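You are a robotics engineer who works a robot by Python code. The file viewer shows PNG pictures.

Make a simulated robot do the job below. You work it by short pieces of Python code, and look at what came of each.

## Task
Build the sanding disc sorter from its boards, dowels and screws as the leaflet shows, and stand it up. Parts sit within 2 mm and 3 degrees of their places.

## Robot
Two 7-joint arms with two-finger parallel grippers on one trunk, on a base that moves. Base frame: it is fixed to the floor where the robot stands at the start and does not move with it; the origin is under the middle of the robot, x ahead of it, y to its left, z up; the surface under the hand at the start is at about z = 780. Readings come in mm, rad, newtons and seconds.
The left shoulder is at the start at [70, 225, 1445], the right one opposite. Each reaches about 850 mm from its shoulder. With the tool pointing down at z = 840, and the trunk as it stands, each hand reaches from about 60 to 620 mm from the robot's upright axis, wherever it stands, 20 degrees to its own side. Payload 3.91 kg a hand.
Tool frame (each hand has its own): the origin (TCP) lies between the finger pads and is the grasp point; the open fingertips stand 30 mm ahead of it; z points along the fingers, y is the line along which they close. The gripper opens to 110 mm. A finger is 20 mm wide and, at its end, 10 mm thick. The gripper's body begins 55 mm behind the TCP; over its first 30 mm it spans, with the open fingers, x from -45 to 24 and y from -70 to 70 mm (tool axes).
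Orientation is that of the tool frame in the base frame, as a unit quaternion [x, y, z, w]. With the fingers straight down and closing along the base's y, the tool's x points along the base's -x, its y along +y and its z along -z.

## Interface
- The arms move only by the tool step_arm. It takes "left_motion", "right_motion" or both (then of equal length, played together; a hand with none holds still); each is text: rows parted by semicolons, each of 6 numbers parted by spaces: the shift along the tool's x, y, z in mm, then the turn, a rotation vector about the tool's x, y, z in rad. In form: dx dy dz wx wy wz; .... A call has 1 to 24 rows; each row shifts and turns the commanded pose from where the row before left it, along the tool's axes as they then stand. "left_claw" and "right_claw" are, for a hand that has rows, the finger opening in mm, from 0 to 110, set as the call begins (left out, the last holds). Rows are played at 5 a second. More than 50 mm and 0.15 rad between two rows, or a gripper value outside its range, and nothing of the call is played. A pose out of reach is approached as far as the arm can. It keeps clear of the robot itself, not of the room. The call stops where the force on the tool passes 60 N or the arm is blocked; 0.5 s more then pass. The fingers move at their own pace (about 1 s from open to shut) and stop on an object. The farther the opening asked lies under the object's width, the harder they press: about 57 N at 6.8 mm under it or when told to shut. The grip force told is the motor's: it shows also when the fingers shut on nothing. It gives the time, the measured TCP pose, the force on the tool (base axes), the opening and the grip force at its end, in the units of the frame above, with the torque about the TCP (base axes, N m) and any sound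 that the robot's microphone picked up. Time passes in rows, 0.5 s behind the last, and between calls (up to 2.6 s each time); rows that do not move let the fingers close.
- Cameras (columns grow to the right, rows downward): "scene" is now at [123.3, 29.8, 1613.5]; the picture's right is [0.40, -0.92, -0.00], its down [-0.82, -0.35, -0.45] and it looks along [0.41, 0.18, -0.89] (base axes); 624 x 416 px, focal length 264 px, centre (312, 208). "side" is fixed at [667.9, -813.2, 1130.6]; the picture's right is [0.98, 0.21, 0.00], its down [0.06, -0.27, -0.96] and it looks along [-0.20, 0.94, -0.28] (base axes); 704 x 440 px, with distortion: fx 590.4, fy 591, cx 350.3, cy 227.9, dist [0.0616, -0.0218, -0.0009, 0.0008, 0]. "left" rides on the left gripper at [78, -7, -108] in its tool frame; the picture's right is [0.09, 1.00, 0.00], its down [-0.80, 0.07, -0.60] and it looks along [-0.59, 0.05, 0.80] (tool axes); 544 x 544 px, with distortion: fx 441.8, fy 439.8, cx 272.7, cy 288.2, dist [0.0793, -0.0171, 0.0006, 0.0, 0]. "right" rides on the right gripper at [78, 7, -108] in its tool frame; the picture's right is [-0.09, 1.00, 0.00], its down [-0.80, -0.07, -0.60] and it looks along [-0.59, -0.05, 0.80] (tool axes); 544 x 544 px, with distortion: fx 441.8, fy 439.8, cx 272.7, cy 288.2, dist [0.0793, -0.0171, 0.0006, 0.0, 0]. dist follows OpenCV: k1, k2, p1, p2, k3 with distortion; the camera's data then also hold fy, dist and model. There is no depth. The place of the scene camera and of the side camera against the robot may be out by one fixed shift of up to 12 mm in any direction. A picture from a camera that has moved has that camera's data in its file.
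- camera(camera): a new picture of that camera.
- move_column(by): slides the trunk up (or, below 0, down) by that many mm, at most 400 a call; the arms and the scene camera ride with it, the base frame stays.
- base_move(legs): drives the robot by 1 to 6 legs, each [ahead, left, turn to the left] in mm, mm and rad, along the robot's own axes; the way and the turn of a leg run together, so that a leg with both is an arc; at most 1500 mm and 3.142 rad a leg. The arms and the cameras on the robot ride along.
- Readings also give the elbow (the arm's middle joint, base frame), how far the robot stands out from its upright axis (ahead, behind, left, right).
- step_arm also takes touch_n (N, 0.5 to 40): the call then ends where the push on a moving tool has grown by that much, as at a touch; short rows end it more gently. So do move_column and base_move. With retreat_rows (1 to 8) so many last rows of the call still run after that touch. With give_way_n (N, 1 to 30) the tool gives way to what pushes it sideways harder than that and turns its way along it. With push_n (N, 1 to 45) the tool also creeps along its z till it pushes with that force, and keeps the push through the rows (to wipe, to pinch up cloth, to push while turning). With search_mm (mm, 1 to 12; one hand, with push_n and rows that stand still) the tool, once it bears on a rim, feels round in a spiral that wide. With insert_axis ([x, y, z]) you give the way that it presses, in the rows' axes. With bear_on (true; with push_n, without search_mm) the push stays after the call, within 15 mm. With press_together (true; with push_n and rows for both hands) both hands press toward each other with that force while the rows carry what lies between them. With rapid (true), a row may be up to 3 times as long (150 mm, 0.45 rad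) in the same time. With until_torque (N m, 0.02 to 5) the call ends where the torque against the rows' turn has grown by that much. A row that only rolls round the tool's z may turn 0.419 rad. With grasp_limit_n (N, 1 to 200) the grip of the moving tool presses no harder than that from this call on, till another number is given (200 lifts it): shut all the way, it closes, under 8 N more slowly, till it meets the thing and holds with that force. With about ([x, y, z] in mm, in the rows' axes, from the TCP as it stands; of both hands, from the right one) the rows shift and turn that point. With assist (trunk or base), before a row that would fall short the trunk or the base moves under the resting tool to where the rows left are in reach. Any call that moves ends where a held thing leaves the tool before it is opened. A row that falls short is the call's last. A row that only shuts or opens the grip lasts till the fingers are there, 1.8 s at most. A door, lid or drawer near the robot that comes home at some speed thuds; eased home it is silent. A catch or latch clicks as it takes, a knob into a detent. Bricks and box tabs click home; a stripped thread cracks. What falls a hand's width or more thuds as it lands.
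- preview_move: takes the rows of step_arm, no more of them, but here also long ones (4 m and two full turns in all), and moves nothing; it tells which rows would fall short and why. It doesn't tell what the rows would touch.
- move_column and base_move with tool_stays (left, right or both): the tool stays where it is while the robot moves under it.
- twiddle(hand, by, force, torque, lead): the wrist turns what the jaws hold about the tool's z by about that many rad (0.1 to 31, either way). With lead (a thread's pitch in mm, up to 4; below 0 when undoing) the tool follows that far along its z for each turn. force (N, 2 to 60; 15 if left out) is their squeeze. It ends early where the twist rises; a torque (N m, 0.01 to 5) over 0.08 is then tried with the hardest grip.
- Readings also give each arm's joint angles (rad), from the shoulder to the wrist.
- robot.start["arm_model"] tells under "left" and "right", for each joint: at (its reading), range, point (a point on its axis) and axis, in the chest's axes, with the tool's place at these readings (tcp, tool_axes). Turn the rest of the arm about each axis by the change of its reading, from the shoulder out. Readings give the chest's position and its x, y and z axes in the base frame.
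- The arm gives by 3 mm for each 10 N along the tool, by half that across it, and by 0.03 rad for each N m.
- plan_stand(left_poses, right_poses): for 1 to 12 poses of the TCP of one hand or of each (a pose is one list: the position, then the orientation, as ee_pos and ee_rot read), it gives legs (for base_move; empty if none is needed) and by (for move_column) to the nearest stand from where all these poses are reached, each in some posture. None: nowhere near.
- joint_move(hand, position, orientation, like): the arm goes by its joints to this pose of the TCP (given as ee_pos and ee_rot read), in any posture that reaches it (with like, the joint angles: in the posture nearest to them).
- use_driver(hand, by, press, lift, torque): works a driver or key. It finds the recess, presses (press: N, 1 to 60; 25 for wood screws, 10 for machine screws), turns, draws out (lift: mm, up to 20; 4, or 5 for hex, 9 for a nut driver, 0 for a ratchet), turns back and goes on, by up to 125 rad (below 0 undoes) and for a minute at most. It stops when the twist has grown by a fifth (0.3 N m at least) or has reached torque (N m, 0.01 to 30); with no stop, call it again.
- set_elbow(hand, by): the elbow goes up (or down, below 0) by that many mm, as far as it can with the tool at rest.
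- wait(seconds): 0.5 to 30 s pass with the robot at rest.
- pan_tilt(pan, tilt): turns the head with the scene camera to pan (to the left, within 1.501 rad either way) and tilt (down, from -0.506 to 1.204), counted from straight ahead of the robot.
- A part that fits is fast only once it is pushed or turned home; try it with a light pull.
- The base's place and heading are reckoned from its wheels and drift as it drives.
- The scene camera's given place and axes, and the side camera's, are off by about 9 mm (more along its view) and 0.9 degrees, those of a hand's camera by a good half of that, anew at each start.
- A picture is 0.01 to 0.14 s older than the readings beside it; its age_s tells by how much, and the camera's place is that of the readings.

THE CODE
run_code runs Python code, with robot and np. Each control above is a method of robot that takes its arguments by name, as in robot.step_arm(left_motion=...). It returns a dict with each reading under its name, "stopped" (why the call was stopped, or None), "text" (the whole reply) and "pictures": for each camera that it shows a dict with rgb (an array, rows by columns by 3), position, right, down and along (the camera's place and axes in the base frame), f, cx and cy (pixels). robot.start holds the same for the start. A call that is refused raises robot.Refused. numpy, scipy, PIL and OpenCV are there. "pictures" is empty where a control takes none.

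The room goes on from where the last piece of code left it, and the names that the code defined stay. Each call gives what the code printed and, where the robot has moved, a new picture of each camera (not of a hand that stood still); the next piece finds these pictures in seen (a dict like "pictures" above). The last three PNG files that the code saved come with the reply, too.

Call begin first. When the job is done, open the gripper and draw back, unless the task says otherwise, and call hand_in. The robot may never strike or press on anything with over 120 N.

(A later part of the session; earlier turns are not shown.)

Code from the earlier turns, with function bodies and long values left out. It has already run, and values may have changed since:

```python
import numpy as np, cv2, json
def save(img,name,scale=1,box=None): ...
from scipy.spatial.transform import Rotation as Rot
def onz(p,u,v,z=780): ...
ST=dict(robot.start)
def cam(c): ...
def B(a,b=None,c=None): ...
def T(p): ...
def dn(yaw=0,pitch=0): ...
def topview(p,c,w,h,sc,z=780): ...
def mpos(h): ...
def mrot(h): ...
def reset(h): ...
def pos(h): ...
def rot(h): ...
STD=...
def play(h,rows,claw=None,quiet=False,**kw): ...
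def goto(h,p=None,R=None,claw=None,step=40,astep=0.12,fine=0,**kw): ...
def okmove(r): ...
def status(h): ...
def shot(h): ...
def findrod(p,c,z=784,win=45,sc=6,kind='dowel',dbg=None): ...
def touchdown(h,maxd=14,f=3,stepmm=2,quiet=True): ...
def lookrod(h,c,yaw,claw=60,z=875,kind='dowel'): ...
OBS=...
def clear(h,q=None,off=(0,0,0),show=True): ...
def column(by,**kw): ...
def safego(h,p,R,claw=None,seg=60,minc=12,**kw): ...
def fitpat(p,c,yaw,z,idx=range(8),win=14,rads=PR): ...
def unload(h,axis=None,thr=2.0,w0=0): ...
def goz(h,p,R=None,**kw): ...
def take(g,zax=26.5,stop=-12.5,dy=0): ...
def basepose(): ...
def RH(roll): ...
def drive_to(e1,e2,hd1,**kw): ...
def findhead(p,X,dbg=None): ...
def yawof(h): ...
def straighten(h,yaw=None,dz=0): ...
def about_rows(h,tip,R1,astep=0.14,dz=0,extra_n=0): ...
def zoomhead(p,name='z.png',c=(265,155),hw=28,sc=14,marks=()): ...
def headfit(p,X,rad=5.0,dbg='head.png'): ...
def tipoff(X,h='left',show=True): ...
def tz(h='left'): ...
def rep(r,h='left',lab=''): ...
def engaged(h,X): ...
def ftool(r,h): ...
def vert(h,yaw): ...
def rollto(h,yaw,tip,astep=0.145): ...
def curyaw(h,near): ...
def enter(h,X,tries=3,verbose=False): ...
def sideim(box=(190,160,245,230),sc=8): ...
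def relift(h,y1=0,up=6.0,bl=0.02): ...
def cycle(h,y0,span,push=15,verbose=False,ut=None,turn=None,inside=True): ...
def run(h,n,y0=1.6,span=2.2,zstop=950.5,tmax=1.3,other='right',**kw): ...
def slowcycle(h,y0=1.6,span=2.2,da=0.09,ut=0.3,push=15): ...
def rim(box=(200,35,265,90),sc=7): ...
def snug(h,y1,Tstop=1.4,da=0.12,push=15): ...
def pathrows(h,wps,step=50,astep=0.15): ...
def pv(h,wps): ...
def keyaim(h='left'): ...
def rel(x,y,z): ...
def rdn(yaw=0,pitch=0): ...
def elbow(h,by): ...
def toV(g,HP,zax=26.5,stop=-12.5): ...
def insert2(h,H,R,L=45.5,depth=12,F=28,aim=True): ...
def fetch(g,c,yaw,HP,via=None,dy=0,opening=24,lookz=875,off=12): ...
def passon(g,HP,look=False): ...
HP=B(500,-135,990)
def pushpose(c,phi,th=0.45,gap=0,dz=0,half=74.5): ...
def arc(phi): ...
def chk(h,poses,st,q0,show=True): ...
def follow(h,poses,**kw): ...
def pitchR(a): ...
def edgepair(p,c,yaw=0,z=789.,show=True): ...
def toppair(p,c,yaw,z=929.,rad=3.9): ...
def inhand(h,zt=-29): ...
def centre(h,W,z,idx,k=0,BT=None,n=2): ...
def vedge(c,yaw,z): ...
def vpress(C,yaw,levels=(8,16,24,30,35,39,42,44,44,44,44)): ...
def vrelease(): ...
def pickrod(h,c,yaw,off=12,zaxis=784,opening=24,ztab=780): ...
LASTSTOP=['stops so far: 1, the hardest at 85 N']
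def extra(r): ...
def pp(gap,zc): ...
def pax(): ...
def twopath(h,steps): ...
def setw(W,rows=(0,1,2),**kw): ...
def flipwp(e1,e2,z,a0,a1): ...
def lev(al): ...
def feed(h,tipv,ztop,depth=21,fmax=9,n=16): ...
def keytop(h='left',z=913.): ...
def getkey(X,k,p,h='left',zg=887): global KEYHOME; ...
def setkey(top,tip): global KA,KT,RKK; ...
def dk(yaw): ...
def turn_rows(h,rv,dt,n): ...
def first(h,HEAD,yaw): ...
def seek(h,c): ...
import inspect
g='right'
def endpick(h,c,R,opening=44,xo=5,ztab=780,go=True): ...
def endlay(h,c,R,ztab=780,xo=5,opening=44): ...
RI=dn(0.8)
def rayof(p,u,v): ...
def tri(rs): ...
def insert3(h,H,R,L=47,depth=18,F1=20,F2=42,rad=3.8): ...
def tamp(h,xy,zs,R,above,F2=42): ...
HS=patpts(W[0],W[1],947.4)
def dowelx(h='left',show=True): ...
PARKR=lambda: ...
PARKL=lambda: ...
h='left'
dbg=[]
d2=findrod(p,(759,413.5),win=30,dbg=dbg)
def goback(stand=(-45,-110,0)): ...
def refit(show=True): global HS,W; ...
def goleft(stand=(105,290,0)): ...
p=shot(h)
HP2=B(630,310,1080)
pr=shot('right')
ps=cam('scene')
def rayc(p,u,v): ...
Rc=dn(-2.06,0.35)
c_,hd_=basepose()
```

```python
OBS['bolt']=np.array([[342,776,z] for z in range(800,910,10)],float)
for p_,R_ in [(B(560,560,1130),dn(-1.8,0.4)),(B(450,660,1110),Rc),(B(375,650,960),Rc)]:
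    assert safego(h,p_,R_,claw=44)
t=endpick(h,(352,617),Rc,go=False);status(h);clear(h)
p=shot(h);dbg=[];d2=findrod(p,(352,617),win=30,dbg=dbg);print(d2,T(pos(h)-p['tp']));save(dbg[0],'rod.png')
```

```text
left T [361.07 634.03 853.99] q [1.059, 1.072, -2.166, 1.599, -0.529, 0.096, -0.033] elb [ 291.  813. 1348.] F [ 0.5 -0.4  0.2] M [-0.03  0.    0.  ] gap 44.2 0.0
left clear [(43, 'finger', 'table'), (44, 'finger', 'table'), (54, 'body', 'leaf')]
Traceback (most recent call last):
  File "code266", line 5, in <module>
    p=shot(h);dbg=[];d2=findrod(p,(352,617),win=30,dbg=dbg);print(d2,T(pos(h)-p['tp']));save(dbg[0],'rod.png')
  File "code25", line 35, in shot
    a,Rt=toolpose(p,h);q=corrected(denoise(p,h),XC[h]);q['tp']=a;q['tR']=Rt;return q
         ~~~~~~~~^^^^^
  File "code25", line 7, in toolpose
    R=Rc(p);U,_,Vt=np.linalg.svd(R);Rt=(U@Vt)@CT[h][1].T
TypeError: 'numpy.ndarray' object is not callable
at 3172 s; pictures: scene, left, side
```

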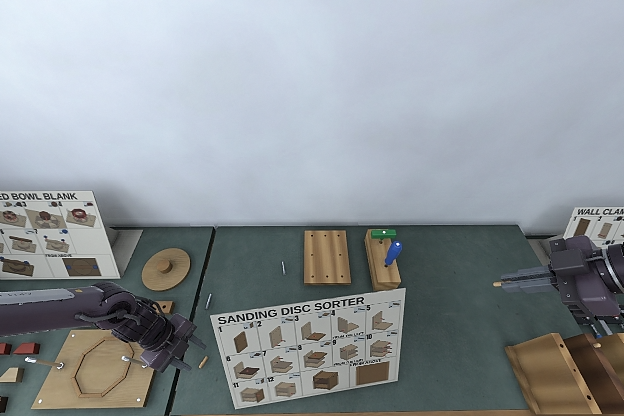

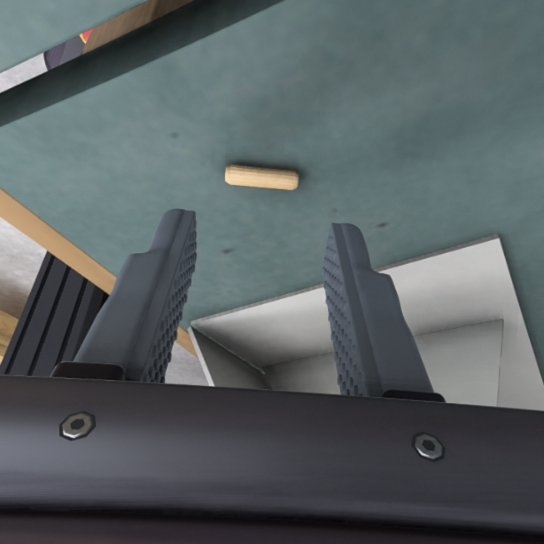

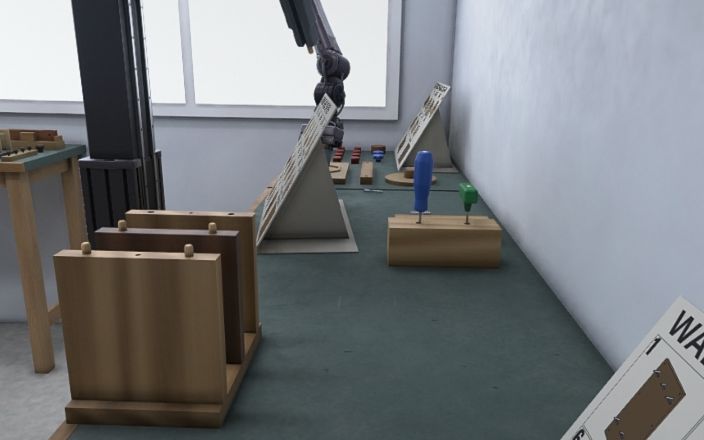

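```python
import types,dis
REc=Rc.copy()
def gl(code):
    s={i.argval for i in dis.get_instructions(code) if i.opname=='LOAD_GLOBAL'}
    for k_ in code.co_consts:
        if isinstance(k_,types.CodeType): s|=gl(k_)
    return s
G_=globals();use={}
for nm_,fn_ in list(G_.items()):
    if isinstance(fn_,types.FunctionType) and fn_.__globals__ is G_:
        for n_ in gl(fn_.__code__): use.setdefault(n_,[]).append(nm_)
print('Rc users',use.get('Rc'))
print(sorted(n_ for n_ in use if n_ in G_ and not callable(G_[n_]) and not isinstance(G_[n_],types.ModuleType)))
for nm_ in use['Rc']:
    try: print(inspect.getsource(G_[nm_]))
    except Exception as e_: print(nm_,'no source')
print(use.get('tri'),use.get('rayof'),use.get('rayc'),use.get('tamp'),use.get('refit'))
```

```text
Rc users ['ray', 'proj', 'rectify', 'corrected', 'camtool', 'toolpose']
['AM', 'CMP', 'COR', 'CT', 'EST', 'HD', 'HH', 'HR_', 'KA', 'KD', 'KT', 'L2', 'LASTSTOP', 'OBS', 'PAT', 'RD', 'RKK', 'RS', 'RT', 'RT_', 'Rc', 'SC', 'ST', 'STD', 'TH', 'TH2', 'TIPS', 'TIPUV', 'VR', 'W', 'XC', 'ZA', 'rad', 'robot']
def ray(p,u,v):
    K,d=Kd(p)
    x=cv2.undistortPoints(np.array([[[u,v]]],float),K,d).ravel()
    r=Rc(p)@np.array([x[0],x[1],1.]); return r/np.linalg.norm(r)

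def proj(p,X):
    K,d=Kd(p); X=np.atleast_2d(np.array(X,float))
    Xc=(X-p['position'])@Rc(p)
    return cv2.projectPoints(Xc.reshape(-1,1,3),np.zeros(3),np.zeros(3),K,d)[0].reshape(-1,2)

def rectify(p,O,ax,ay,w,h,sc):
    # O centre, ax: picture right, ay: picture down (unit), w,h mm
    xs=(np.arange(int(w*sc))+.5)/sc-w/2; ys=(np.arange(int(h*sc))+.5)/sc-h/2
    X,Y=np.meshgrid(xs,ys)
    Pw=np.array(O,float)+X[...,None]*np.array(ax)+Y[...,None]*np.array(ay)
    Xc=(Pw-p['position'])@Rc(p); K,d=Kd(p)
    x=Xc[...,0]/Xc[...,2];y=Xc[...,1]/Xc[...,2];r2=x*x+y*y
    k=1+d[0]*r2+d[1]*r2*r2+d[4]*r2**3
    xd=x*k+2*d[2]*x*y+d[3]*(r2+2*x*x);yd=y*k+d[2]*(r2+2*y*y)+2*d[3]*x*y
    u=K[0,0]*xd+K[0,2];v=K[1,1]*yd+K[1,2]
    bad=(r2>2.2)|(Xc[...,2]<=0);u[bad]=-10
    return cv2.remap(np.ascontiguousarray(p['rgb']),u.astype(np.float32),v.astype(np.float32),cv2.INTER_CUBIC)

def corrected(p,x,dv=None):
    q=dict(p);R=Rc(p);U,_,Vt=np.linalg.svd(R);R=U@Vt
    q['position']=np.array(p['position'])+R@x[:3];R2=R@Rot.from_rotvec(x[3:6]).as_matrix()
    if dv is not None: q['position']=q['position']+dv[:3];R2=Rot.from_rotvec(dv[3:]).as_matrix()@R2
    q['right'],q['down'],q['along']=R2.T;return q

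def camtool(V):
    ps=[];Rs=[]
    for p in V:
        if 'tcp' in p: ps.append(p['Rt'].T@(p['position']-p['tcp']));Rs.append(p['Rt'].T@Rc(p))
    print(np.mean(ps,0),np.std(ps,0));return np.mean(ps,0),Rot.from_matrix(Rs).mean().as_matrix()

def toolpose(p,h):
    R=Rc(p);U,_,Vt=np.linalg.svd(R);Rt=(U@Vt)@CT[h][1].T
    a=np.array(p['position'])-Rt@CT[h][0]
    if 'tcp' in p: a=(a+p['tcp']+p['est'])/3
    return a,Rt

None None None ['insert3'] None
at 3172 s; pictures: none, as the robot has not moved
```

```python
Rc=lambda p: np.c_[p['right'],p['down'],p['along']]
print(use['W'],use['rad'])
p=shot(h);print('tool pose check',(p['tp']-mpos(h)).round(2),Rot.from_matrix(p['tR'].T@mrot(h)).as_rotvec().round(4))
dbg=[];d2=findrod(p,(352,617),win=30,dbg=dbg);print(d2,T(pos(h)-p['tp']))
REc=dn((d2['ang']+np.pi/2)%np.pi-np.pi/2-np.pi/2,0.35)
ok=endpick(h,d2['c'],REc);assert ok
for p_,R_ in [(B(420,670,900),REc),(B(520,660,900),REc),(B(590,590,890),dn(-2.3,0.35))]:
    assert safego(h,p_,R_)
status(h)
```

```text
['refit'] ['arc']
tool pose check [ 0.24  0.71 -0.66] [-0.  0. -0.]
{'c': array([349.97, 616.44]), 'ang': np.float64(-0.49134548857406113), 'L': np.float64(30.63044276442173), 'W': np.float64(11.203081622926149)} [0.14 0.29 0.35]
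touch True [352.17 619.67 811.1 ] [351.97 620.16 811.61] [ 0.13 -0.43  1.5 ]
gap 28.8 33.7 [ 0.67 -0.21  0.2 ]
gap 28.8
left T [590.12 590.11 889.72] q [1.22, 0.435, -2.183, 0.784, -0.853, 0.592, -0.209] elb [ 420.  666. 1333.] F [ 0.1 -0.3  0.2] M [-0.01  0.   -0.05] gap 28.8 34.3
at 3185 s; pictures: scene, left, side
```

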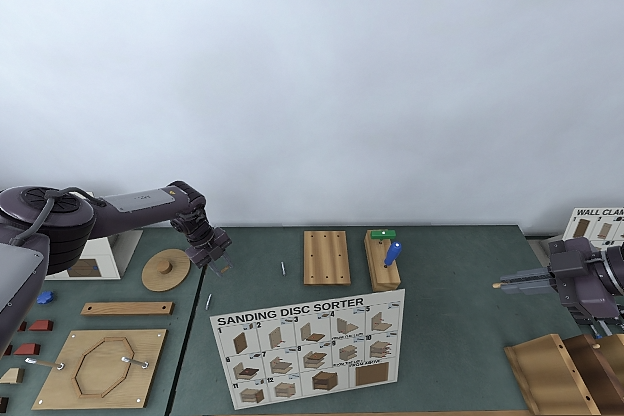

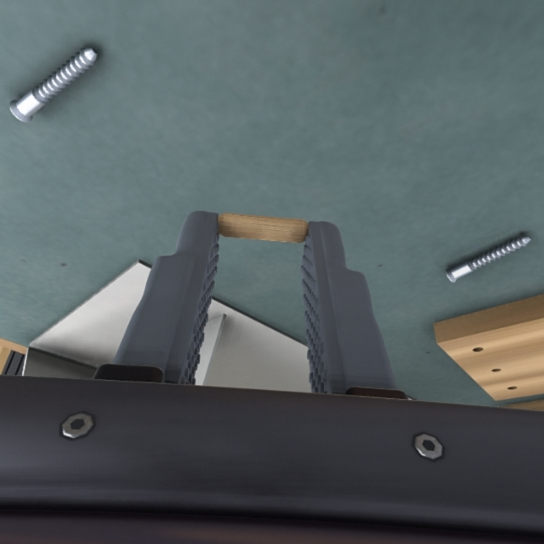

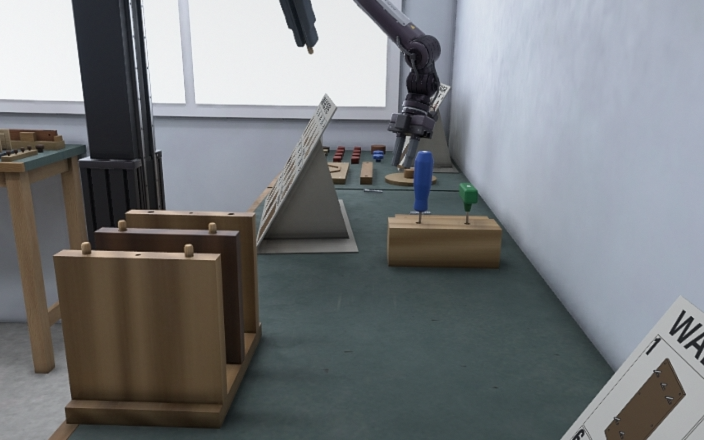

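```python
r=column(-50)
endlay(h,(580,560),dn(-2.3,0.35))
fetch(h,(580,560),-0.73,HP,via=B(585,555,900),off=13)
print(dowelx())
goback()
assert safego(g,B(345,-290,1085),RI)
refit()
```

```text
touch True [583.94 563.84 812.3 ] [582.81 563.15 811.61]
{'c': array([581.93, 559.28]), 'ang': np.float64(-0.7348700760483129), 'L': np.float64(31.774586614283443), 'W': np.float64(8.31047750915103)}
left clear [(62, 'finger', 'table'), (63, 'finger', 'table'), (111, 'cam', 'leaf')]
touch True [572.66 569.78 810.8 ] [-0.3   0.66  0.  ]
gap 6.1 56.9 [ 0.85 -0.35 -0.5 ]
gap 6.1
(np.float64(-28.5), np.float64(4.5))
base [-42.1  329.19] hd 0.002 []
base [ -48.81 -101.97] hd 0.002 []
left clear [(131, 'finger', 'leaf'), (139, 'finger', 'leaf'), (186, 'body', 'leaf')]
right clear [(206, 'finger', 'work'), (208, 'finger', 'work'), (272, 'body', 'work')]
pattern n=3 [ 312.37 -319.24] yaw -0.0025 res 0.08 scale 1.0016
at 3226 s; pictures: scene, right, left, side, rod.png, z.png, tv.png
```

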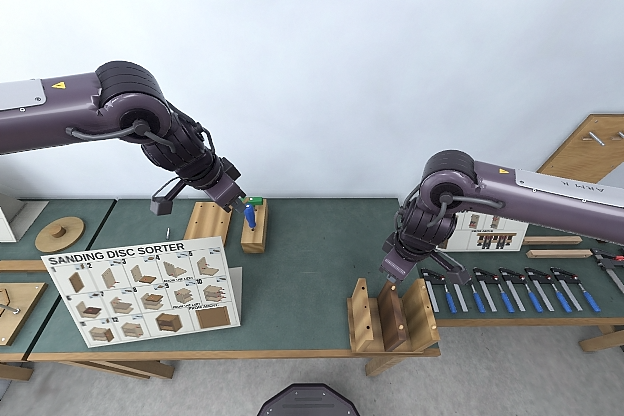

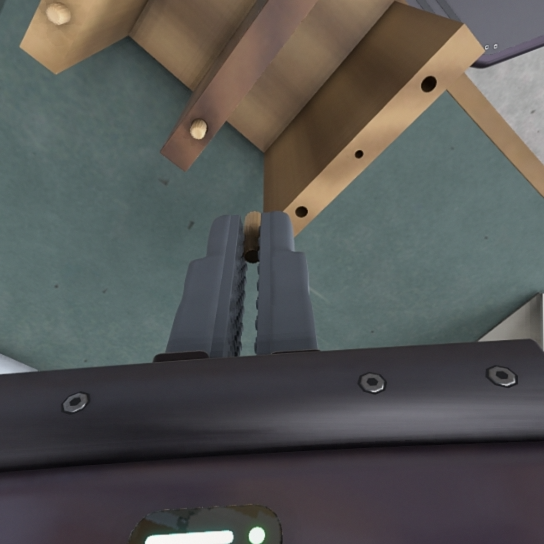

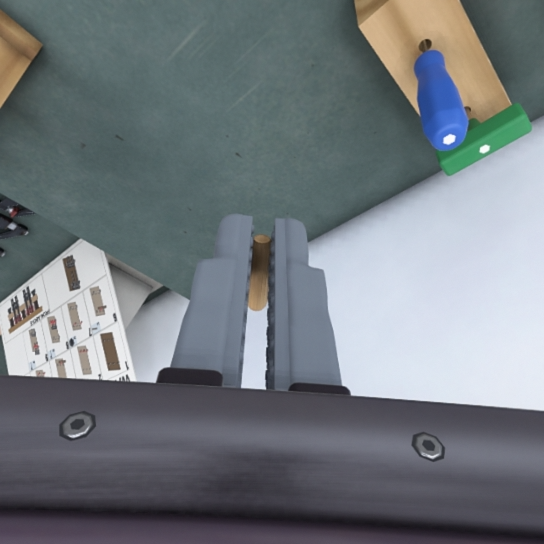

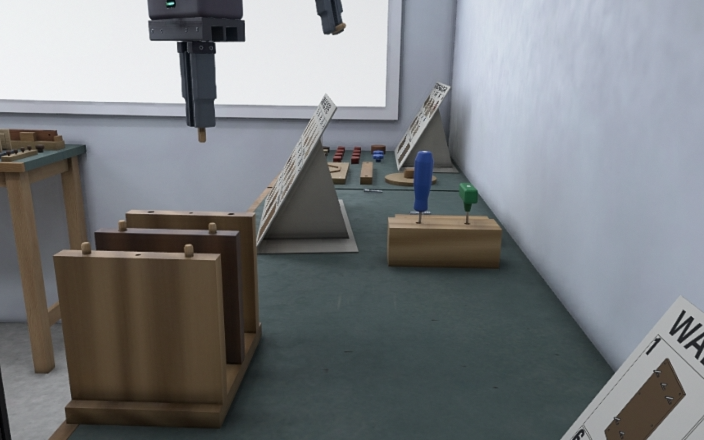

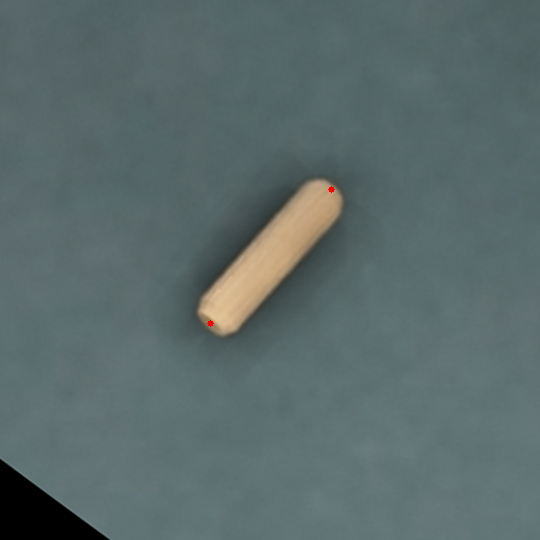

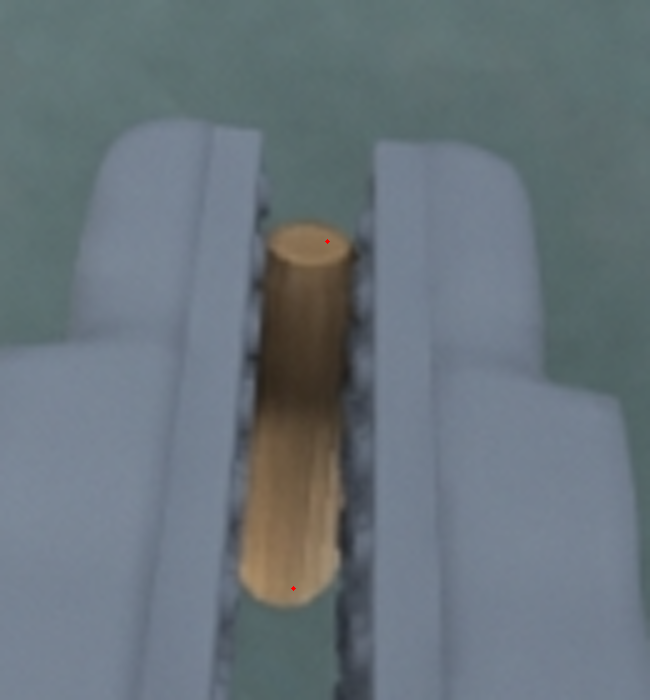

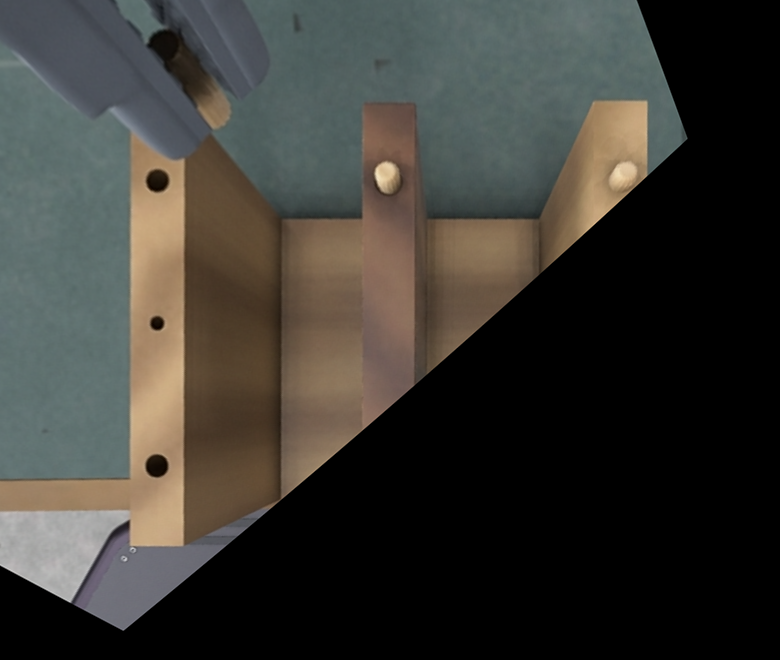

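```python
assert safego(g,HS[0]+[0,0,90],RI)
ok=insert3(g,HS[0],RI,L=46.5);print(ok);assert ok
assert safego(g,B(420,-300,1080),dn(1.2,0.5),claw=24)
assert safego('left',B(490,-60,1120),dn(-1.3,0.6))
passon('left',HP,look=True);print(dowelx())
```

```text
hole [ 360.09 -241.89  947.4 ] r 3.79 shift [0.21 1.07]
touch depth 4.4
12 N depth 11.7 [ 0.3  -0.05 -4.3 ]
proud: at touch 19.8, under load 10.2, 10.9, unloaded 10.9 [-2.96 -1.94 34.3 ]
  >> right ['stops so far: 2, the hardest at 85 N']
  >> right ['stops so far: 2, the hardest at 85 N']
True
  >> right ['stops so far: 2, the hardest at 85 N']
  >> right ['stops so far: 2, the hardest at 85 N']
  >> left ['stops so far: 2, the hardest at 85 N']
  >> left ['stops so far: 2, the hardest at 85 N']
  >> left ['stops so far: 2, the hardest at 85 N']
  >> left ['stops so far: 2, the hardest at 85 N']
  >> left ['stops so far: 2, the hardest at 85 N']
  >> left ['stops so far: 2, the hardest at 85 N']
  >> left ['stops so far: 2, the hardest at 85 N']
  >> right ['stops so far: 2, the hardest at 85 N']
  >> right ['stops so far: 2, the hardest at 85 N']
  >> left ['stops so far: 2, the hardest at 85 N']
  >> left ['stops so far: 2, the hardest at 85 N']
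  >> right ['stops so far: 2, the hardest at 85 N']
  >> right ['stops so far: 2, the hardest at 85 N']
(np.float64(-28.5), np.float64(4.0))
at 3263 s; hardest force stop 79 N; pictures: scene, right, left, side, ho.png, z.png
```

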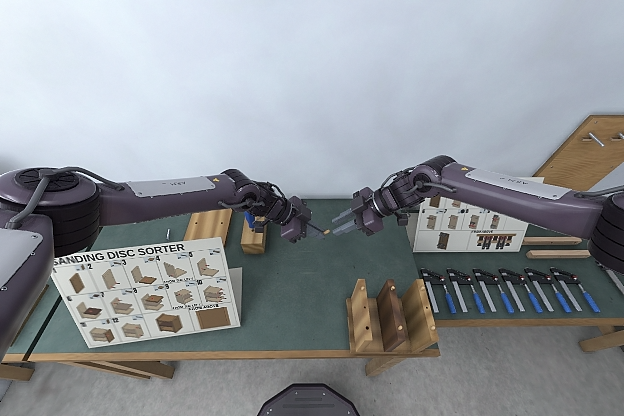

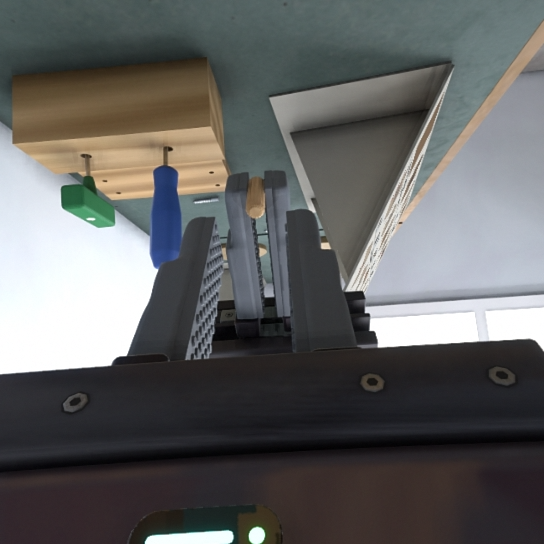

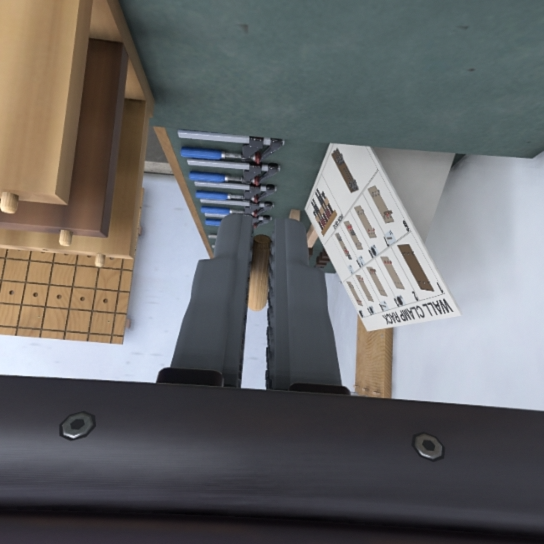

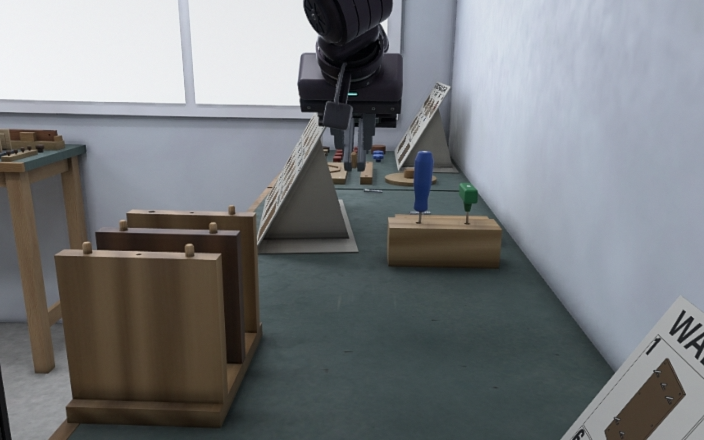

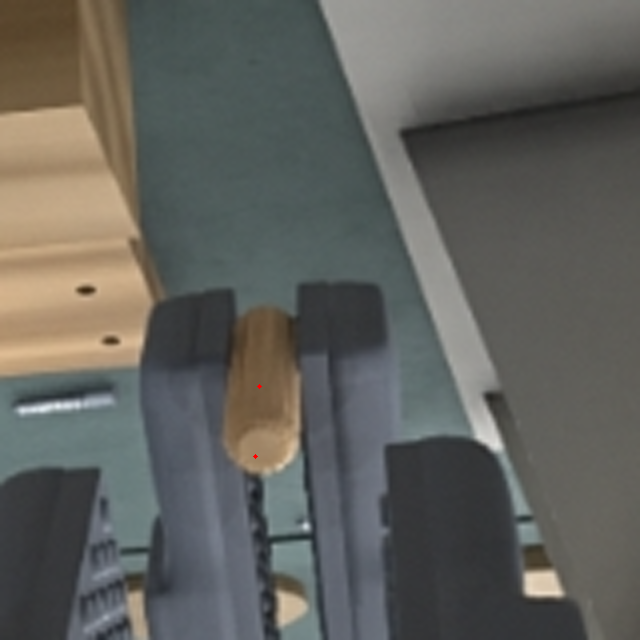

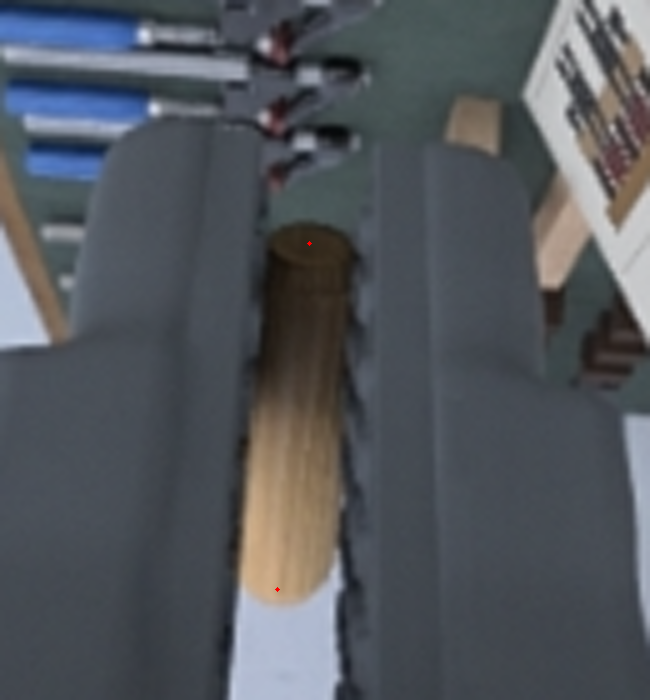

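```python
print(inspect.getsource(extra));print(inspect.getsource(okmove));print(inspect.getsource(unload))
_extra0=extra
def extra(r): return [l for l in _extra0(r) if l!='stops so far: 2, the hardest at 85 N']
def tamp(h,xy,zs,R,above,F2=40):
    r=goto(h,np.r_[xy,zs+30+above],R,step=12)
    r=touchdown(h,12,3,1.0);out=[round(mpos(h)[2]-30-zs,1)]
    for F_ in (14,22,29,35,F2):
        r=play(h,[[0]*6]*4,push_n=F_,quiet=True);out.append((F_,round(r[h+'_contact_force'][2]),round(mpos(h)[2]-30-zs,1)))
        if r['stopped']: print(extra(r));break
    unload(h);print('proud',out,'unloaded %.1f'%(mpos(h)[2]-30-zs))
    r=goz(h,pos(h)+[0,0,35],R)
    return True
assert take('left',zax=26.5,stop=-12.5)
assert safego(g,B(430,-300,1075),RI)
assert safego(g,HS[2]+[0,0,90],RI)
ok=insert3(g,HS[2],RI,L=46.5,F2=40);print(ok)
```

```text
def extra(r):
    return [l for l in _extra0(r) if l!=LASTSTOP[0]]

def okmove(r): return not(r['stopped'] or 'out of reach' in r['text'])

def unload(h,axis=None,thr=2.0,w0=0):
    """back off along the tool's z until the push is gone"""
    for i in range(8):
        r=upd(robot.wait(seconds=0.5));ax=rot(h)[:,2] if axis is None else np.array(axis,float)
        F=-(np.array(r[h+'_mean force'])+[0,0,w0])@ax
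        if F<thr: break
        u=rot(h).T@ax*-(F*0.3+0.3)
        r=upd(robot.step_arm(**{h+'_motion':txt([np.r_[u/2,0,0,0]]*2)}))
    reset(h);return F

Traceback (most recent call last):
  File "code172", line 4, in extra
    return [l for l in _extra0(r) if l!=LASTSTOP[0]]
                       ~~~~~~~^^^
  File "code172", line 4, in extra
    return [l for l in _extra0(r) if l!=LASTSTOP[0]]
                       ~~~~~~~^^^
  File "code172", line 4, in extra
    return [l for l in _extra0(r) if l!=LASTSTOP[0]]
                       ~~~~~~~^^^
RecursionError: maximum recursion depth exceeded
at 3265 s; pictures: scene, right, side
```

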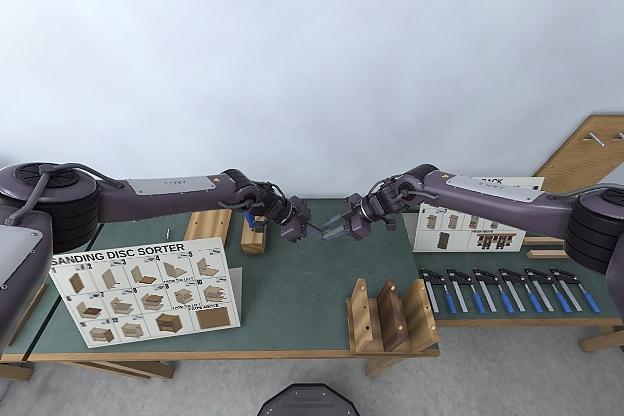

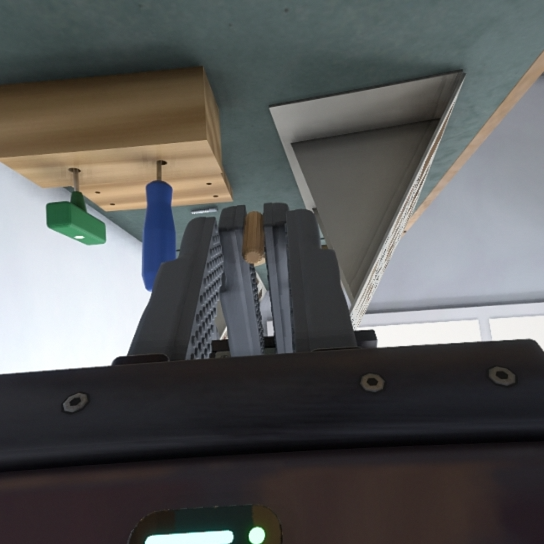

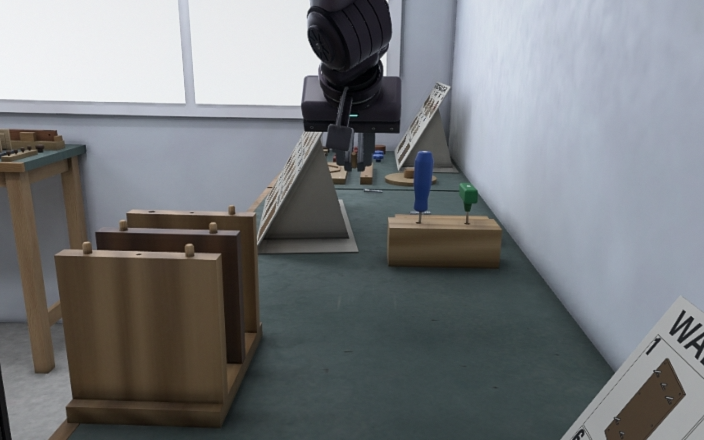

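```python
print(STD);print(LASTSTOP);print(ST['text'])
```

```text
('t:', 'left_', 'right_', 'trunk travel', 'robot x', 'stands out', 'chest ', 'head pan', 'left joints allow', 'right joints allow')
['stops so far: 1, the hardest at 85 N']
t: 3264.6
left_ee_pos: [512.6, -33.4, 1008.4]
left_ee_rot: [0.596, 0.706, -0.247, 0.292]
left_contact_force: [-0.8, -0.4, 0.2]
left_moment: [0.01, 0.01, -0.01]
left_finger_gap: 6.1
left_finger_force: 56.6
left_joint angles: [1.312, 0.37, -2.016, 1.164, -0.347, 0.473, 0.99]
left_elbow: [256.1, 262.3, 1363.4]
right_ee_pos: [520.4, -80.9, 1020.5]
right_ee_rot: [0.706, -0.598, -0.291, -0.245]
right_contact_force: [-0.3, -0.5, 0.1]
right_moment: [0.02, 0.0, 0.02]
right_finger_gap: 23.8
right_finger_force: 0.0
right_joint angles: [1.243, 0.593, -1.805, 1.23, -0.585, 0.492, 0.742]
right_elbow: [339.8, -423.7, 1359.8]
right joints allow a turn about the tool's z of: [2.967, -4.363]
trunk travel left (down, up): [-939.0, 1.0]
robot x, y, heading: [-31.4, -108.8, 0.167]
stands out: [605.0, 265.0, 396.0, 451.0]
chest position: [-25.1, -105.5, 1443.7]
chest axes: [[0.9858, 0.1677, -0.005], [-0.1677, 0.9858, 0.0004], [0.005, 0.0004, 1.0]]
head pan, tilt: [0.0, 0.901]
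stops so far: 2, the hardest at 85 N
at 3265 s; pictures: none, as the robot has not moved
```

```python
LASTSTOP[0]='stops so far: 2, the hardest at 85 N'
def extra(r): return [l for l in r['text'].split('\n') if l.strip() and not l.startswith(STD) and l!=LASTSTOP[0]]
print(extra(ST));print(T(pos(g)),T(mpos(g)))
reset(g)
assert take('left',zax=26.5,stop=-12.5)
assert safego(g,B(430,-300,1075),RI)
assert safego(g,HS[2]+[0,0,90],RI)
ok=insert3(g,HS[2],RI,L=46.5,F2=40);print(ok)
```

```text
[]
[ 500.5  -165.04 1020.13] [ 500.04 -165.28 1020.5 ]
recv gap 6.1 57.0 [-3.17  0.43 -0.3 ] [ 2.07  0.87 -0.9 ]
recv gap 6.1
hole [ 262.81 -240.35  947.4 ] r 3.80 shift [-1.4   2.25]
touch depth 6.8
12 N depth 13.2 [-0.49 -2.35 -1.1 ]
proud [np.float64(22.6), (14, 17, np.float64(19.5)), (22, 21, np.float64(19.4)), (29, 23, np.float64(14.7)), (35, 32, np.float64(14.2)), (40, 39, np.float64(12.2))] unloaded 11.6
True
at 3299 s; pictures: scene, right, left, side
```

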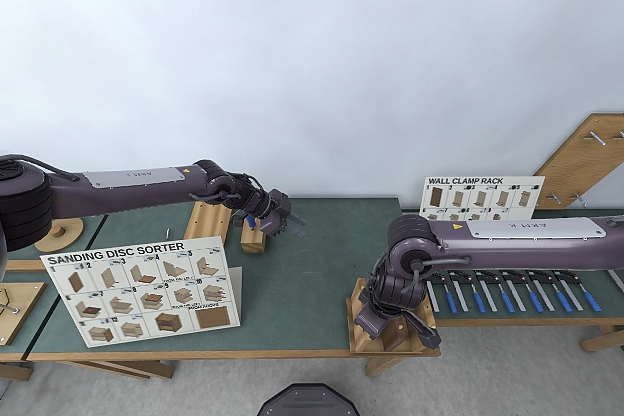

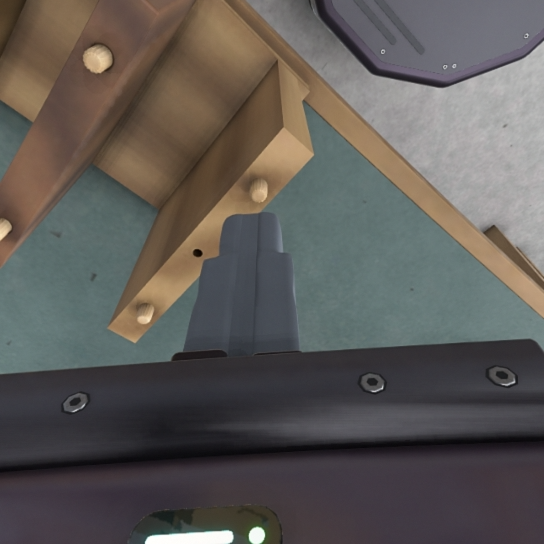

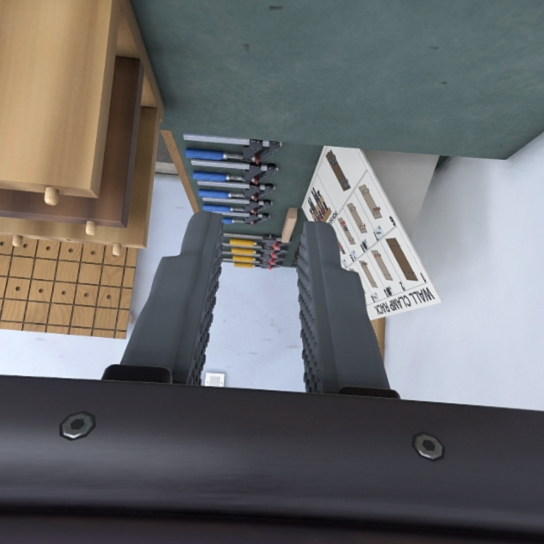

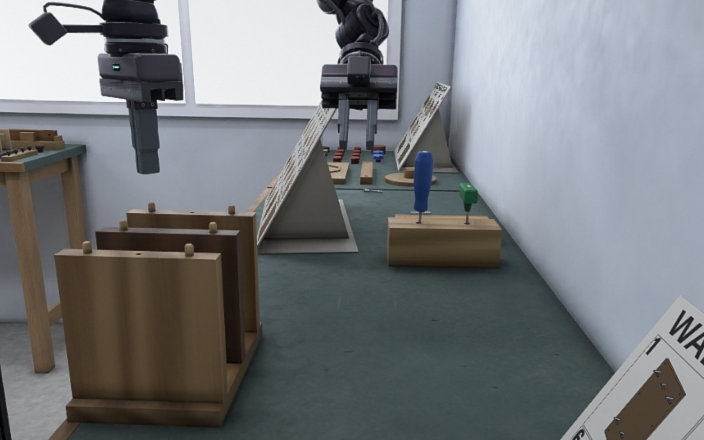

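```python
xy=mpos(g)[:2]
r=goto(g,np.r_[xy,947.4+30+16],RI,step=12)
r=touchdown(g,8,3,1.0);out=[round(mpos(g)[2]-977.4,1)]
for F_ in (15,28,38,44,44):
    r=play(g,[[0]*6]*4,push_n=F_,quiet=True);out.append((F_,round(r['right_contact_force'][2]),float(round(mpos(g)[2]-977.4,1))))
    if r['stopped']: print(extra(r));break
unload(g);print(out,mpos(g)[2]-977.4)
r=goz(g,pos(g)+[0,0,60],RI)
assert safego(g,B(360,-400,1100),RI)
save(cam('side'),'z.png',4,(40,185,280,275))
```

```text
['stops so far: 3, the hardest at 85 N', 'stopped in row 2 (right hand): the force on the tool passed its limit at 75 N (the readings are from after the stop); the commanded pose is now the measured one']
[np.float64(10.5), (15, 28, 10.8), (28, 27, 10.6), (38, 37, 9.5), (44, 44, 8.3), (44, 0, 9.0)] 9.399999999999977
  >> right ['stops so far: 3, the hardest at 85 N']
  >> right ['stops so far: 3, the hardest at 85 N']
  >> right ['stops so far: 3, the hardest at 85 N']
  >> right ['stops so far: 3, the hardest at 85 N']
  >> right ['stops so far: 3, the hardest at 85 N']
  >> right ['stops so far: 3, the hardest at 85 N']
at 3316 s; hardest force stop 75 N; pictures: scene, right, side, z.png
```

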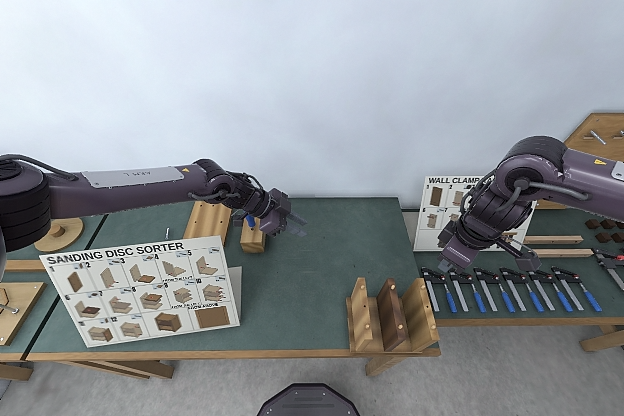

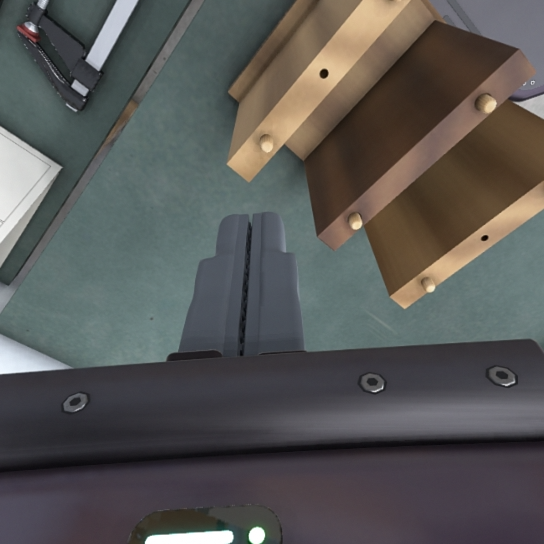

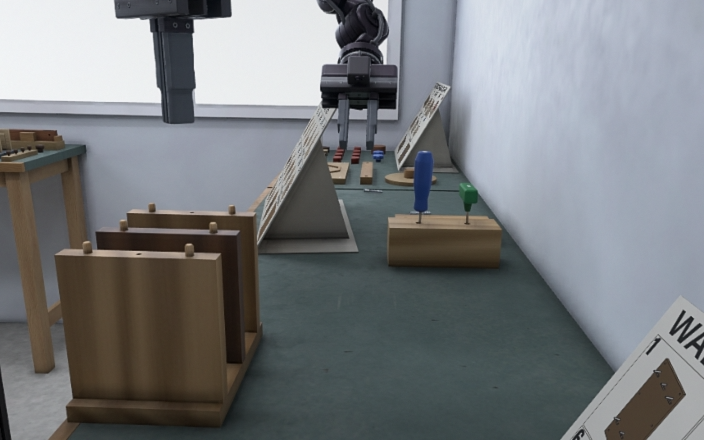

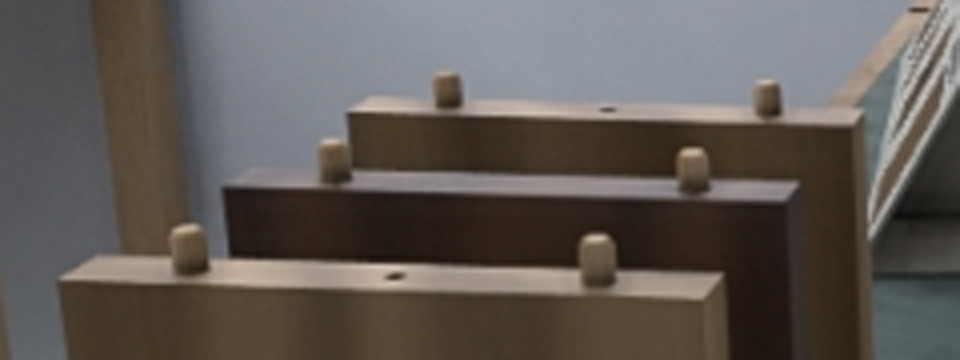

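```python
LASTSTOP[0]='stops so far: 3, the hardest at 85 N'
play(g,[[0]*6],claw=18)
goleft((108,335,0))
assert safego(h,B(660,400,1100),dn(-np.pi/2,0),claw=100)
p=shot(h);save(topview(p,(660,290),400,300,2.2,798),'tv.png')
BW=fitpat(p,(675,272),np.pi/2,798,win=22);print(BW)
```

```text
base [-50.44 329.05] hd 0.003 []
base [110.57 333.47] hd 0.002 []
left clear [(146, 'body', 'wall'), (176, 'finger', 'wall'), (178, 'neck', 'wall')]
right clear [(184, 'finger', 'leaf'), (191, 'finger', 'leaf'), (247, 'body', 'leaf')]
pattern n=8 [669.32 273.12] yaw 1.5809 res 0.40 scale 1.0044
(array([669.32, 273.12]), np.float64(1.5808662428026012))
at 3336 s; pictures: scene, right, left, side, tv.png
```

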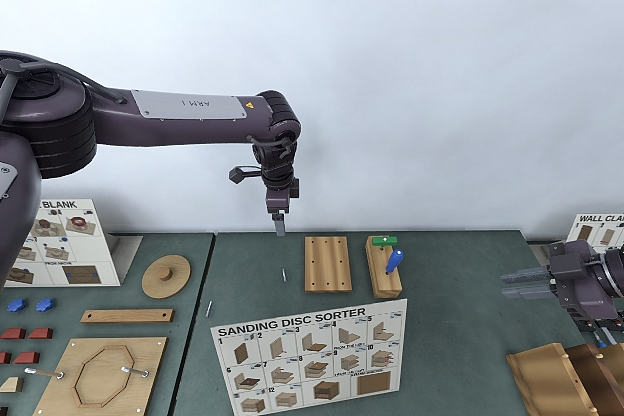

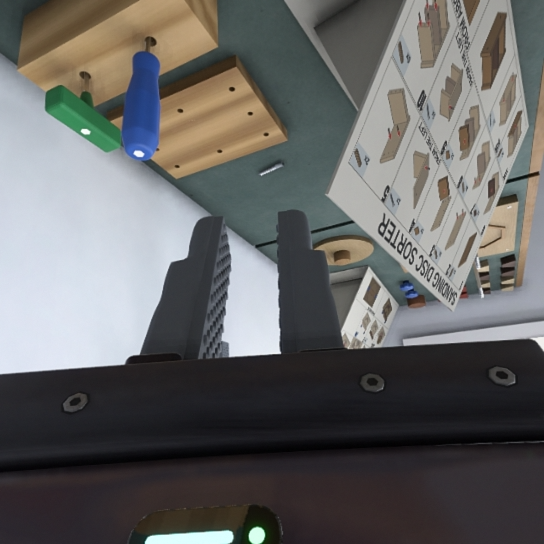

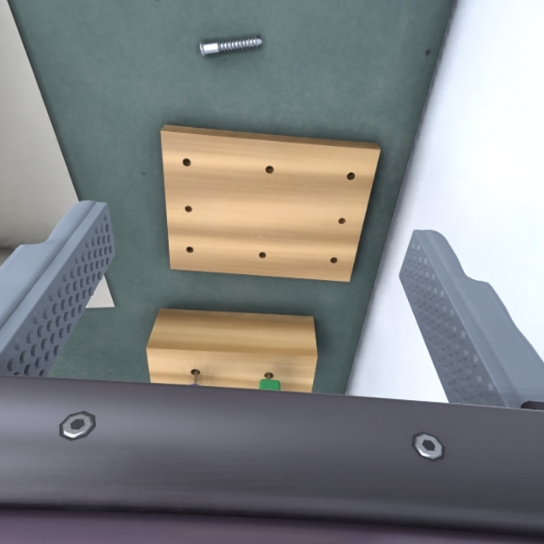

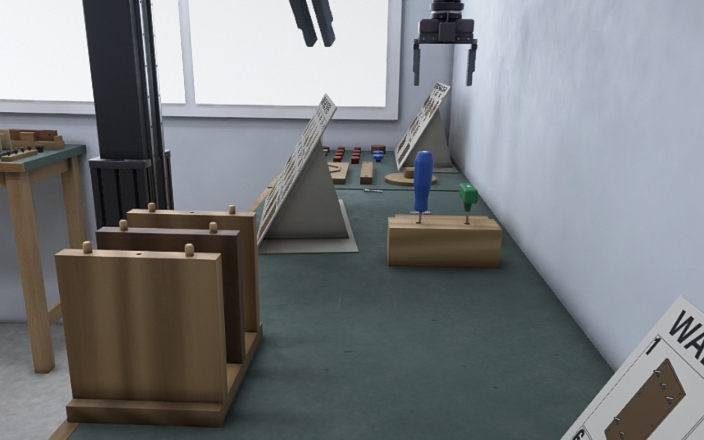

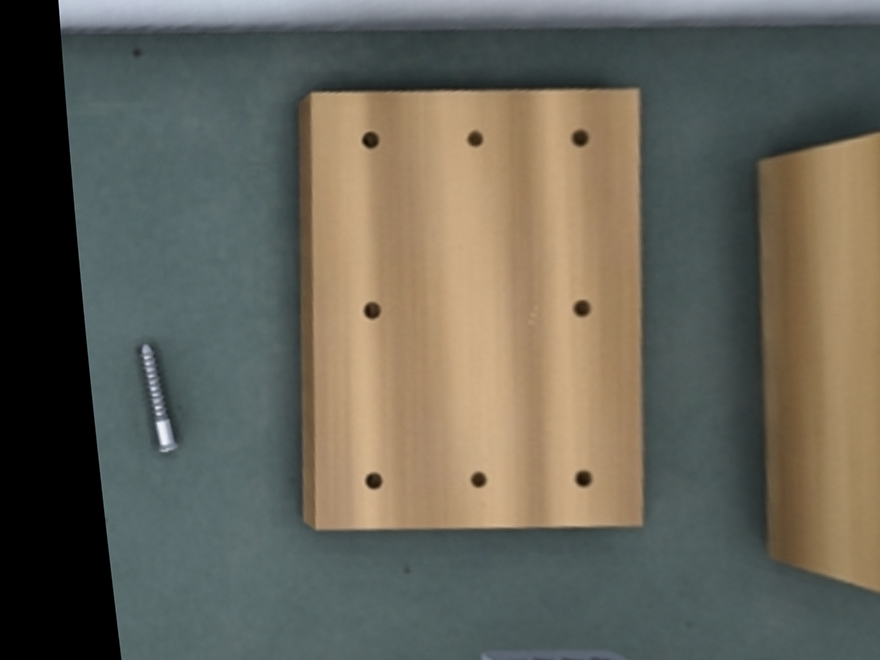

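```python
ds=findrod(p,(629,418),kind='screw');print(ds)
assert safego(h,B(630,420,1050),dn(0.19),claw=40)
r=column(-130);clear(h);clear(g)
d=lookrod(h,ds['c'],0.19,claw=50,kind='screw') if False else None
r=goto(h,B(ds['c'][0],ds['c'][1],875),dn(0.19));p=shot(h);dbg=[];ds=findrod(p,ds['c'],kind='screw',dbg=dbg);print(ds);save(dbg[0],'rod.png');clear(h)
```

```text
Traceback (most recent call last):
  File "code276", line 1, in <module>
    ds=findrod(p,(629,418),kind='screw');print(ds)
  File "code26", line 5, in findrod
    bg=np.median(g);m=(g>bg+0.42*(np.percentile(g,99)-bg)).astype(np.uint8)
                 ^
UnboundLocalError: cannot access local variable 'g' where it is not associated with a value
at 3336 s; pictures: none, as the robot has not moved
```

```python
print([n_ for n_ in G_ if 'screw' in n_.lower()])
def findscrew(p,c,win=45,sc=6,z=784,show=True):
    im=topview(p,c,2*win,2*win,sc,z);f=cv2.GaussianBlur(im.astype(float),(0,0),2)
    bgc=np.median(f.reshape(-1,3),0);m=((f[...,2]-bgc[2])>22)&((f[...,2]-f[...,0])>-8)
    m=cv2.morphologyEx(m.astype(np.uint8),cv2.MORPH_CLOSE,np.ones((15,15),np.uint8))
    n,lab,st_,ce=cv2.connectedComponentsWithStats(m);ks=[k for k in range(1,n) if 150<st_[k,4]/sc**2<520]
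    if not ks: save(im,'rod.png');return None
    k=min(ks,key=lambda k:np.hypot(*(ce[k]-win*sc)));yy,xx=np.nonzero(lab==k)
    P=np.c_[c[0]+win-(yy+.5)/sc,c[1]+win-(xx+.5)/sc];mu=P.mean(0);u=np.linalg.svd(P-mu,full_matrices=False)[2][0];s=(P-mu)@u
    if (s>s.max()-6).sum()<(s<s.min()+6).sum(): u=-u;s=-s
    head,tip=mu+u*s.max(),mu+u*s.min()
    for q_,col in((head,(255,0,0)),(tip,(0,0,255))): cv2.circle(im,(int((c[1]+win-q_[1])*sc),int((c[0]+win-q_[0])*sc)),3,col,-1)
    if show: save(im,'rod.png')
    return dict(head=head,tip=tip,c=(head+tip)/2,yaw=float(np.arctan2(-u[1],-u[0])),L=float(np.ptp(s)))
ds=findscrew(p,(629,418));print(ds)
assert safego(h,B(630,420,1050),dn(0.19),claw=40)
r=column(-130);clear(h);clear(g)
r=goto(h,B(ds['c'][0]+12,ds['c'][1],875),dn(0.19));p=shot(h);ds=findscrew(p,ds['c']);print(ds,T(pos(h)-p['tp']));clear(h)
```

```text
['pickscrew']
{'head': array([602.84, 411.18]), 'tip': array([653.03, 422.33]), 'c': array([627.93, 416.75]), 'yaw': 0.21857648483807968, 'L': 51.41258012756997}
left clear [(94, 'cam', 'leaf'), (110, 'finger', 'table'), (110, 'finger', 'table')]
right clear [(135, 'cam', 'work'), (146, 'finger', 'leaf'), (157, 'finger', 'leaf')]
{'head': array([603.79, 411.9 ]), 'tip': array([652.15, 422.34]), 'c': array([627.97, 417.12]), 'yaw': 0.21247641067678272, 'L': 49.47346710839544} [-0.18 -0.18  0.01]
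left clear [(64, 'finger', 'table'), (65, 'finger', 'table'), (114, 'cam', 'leaf')]
at 3346 s; pictures: scene, right, left, side, rod.png
```

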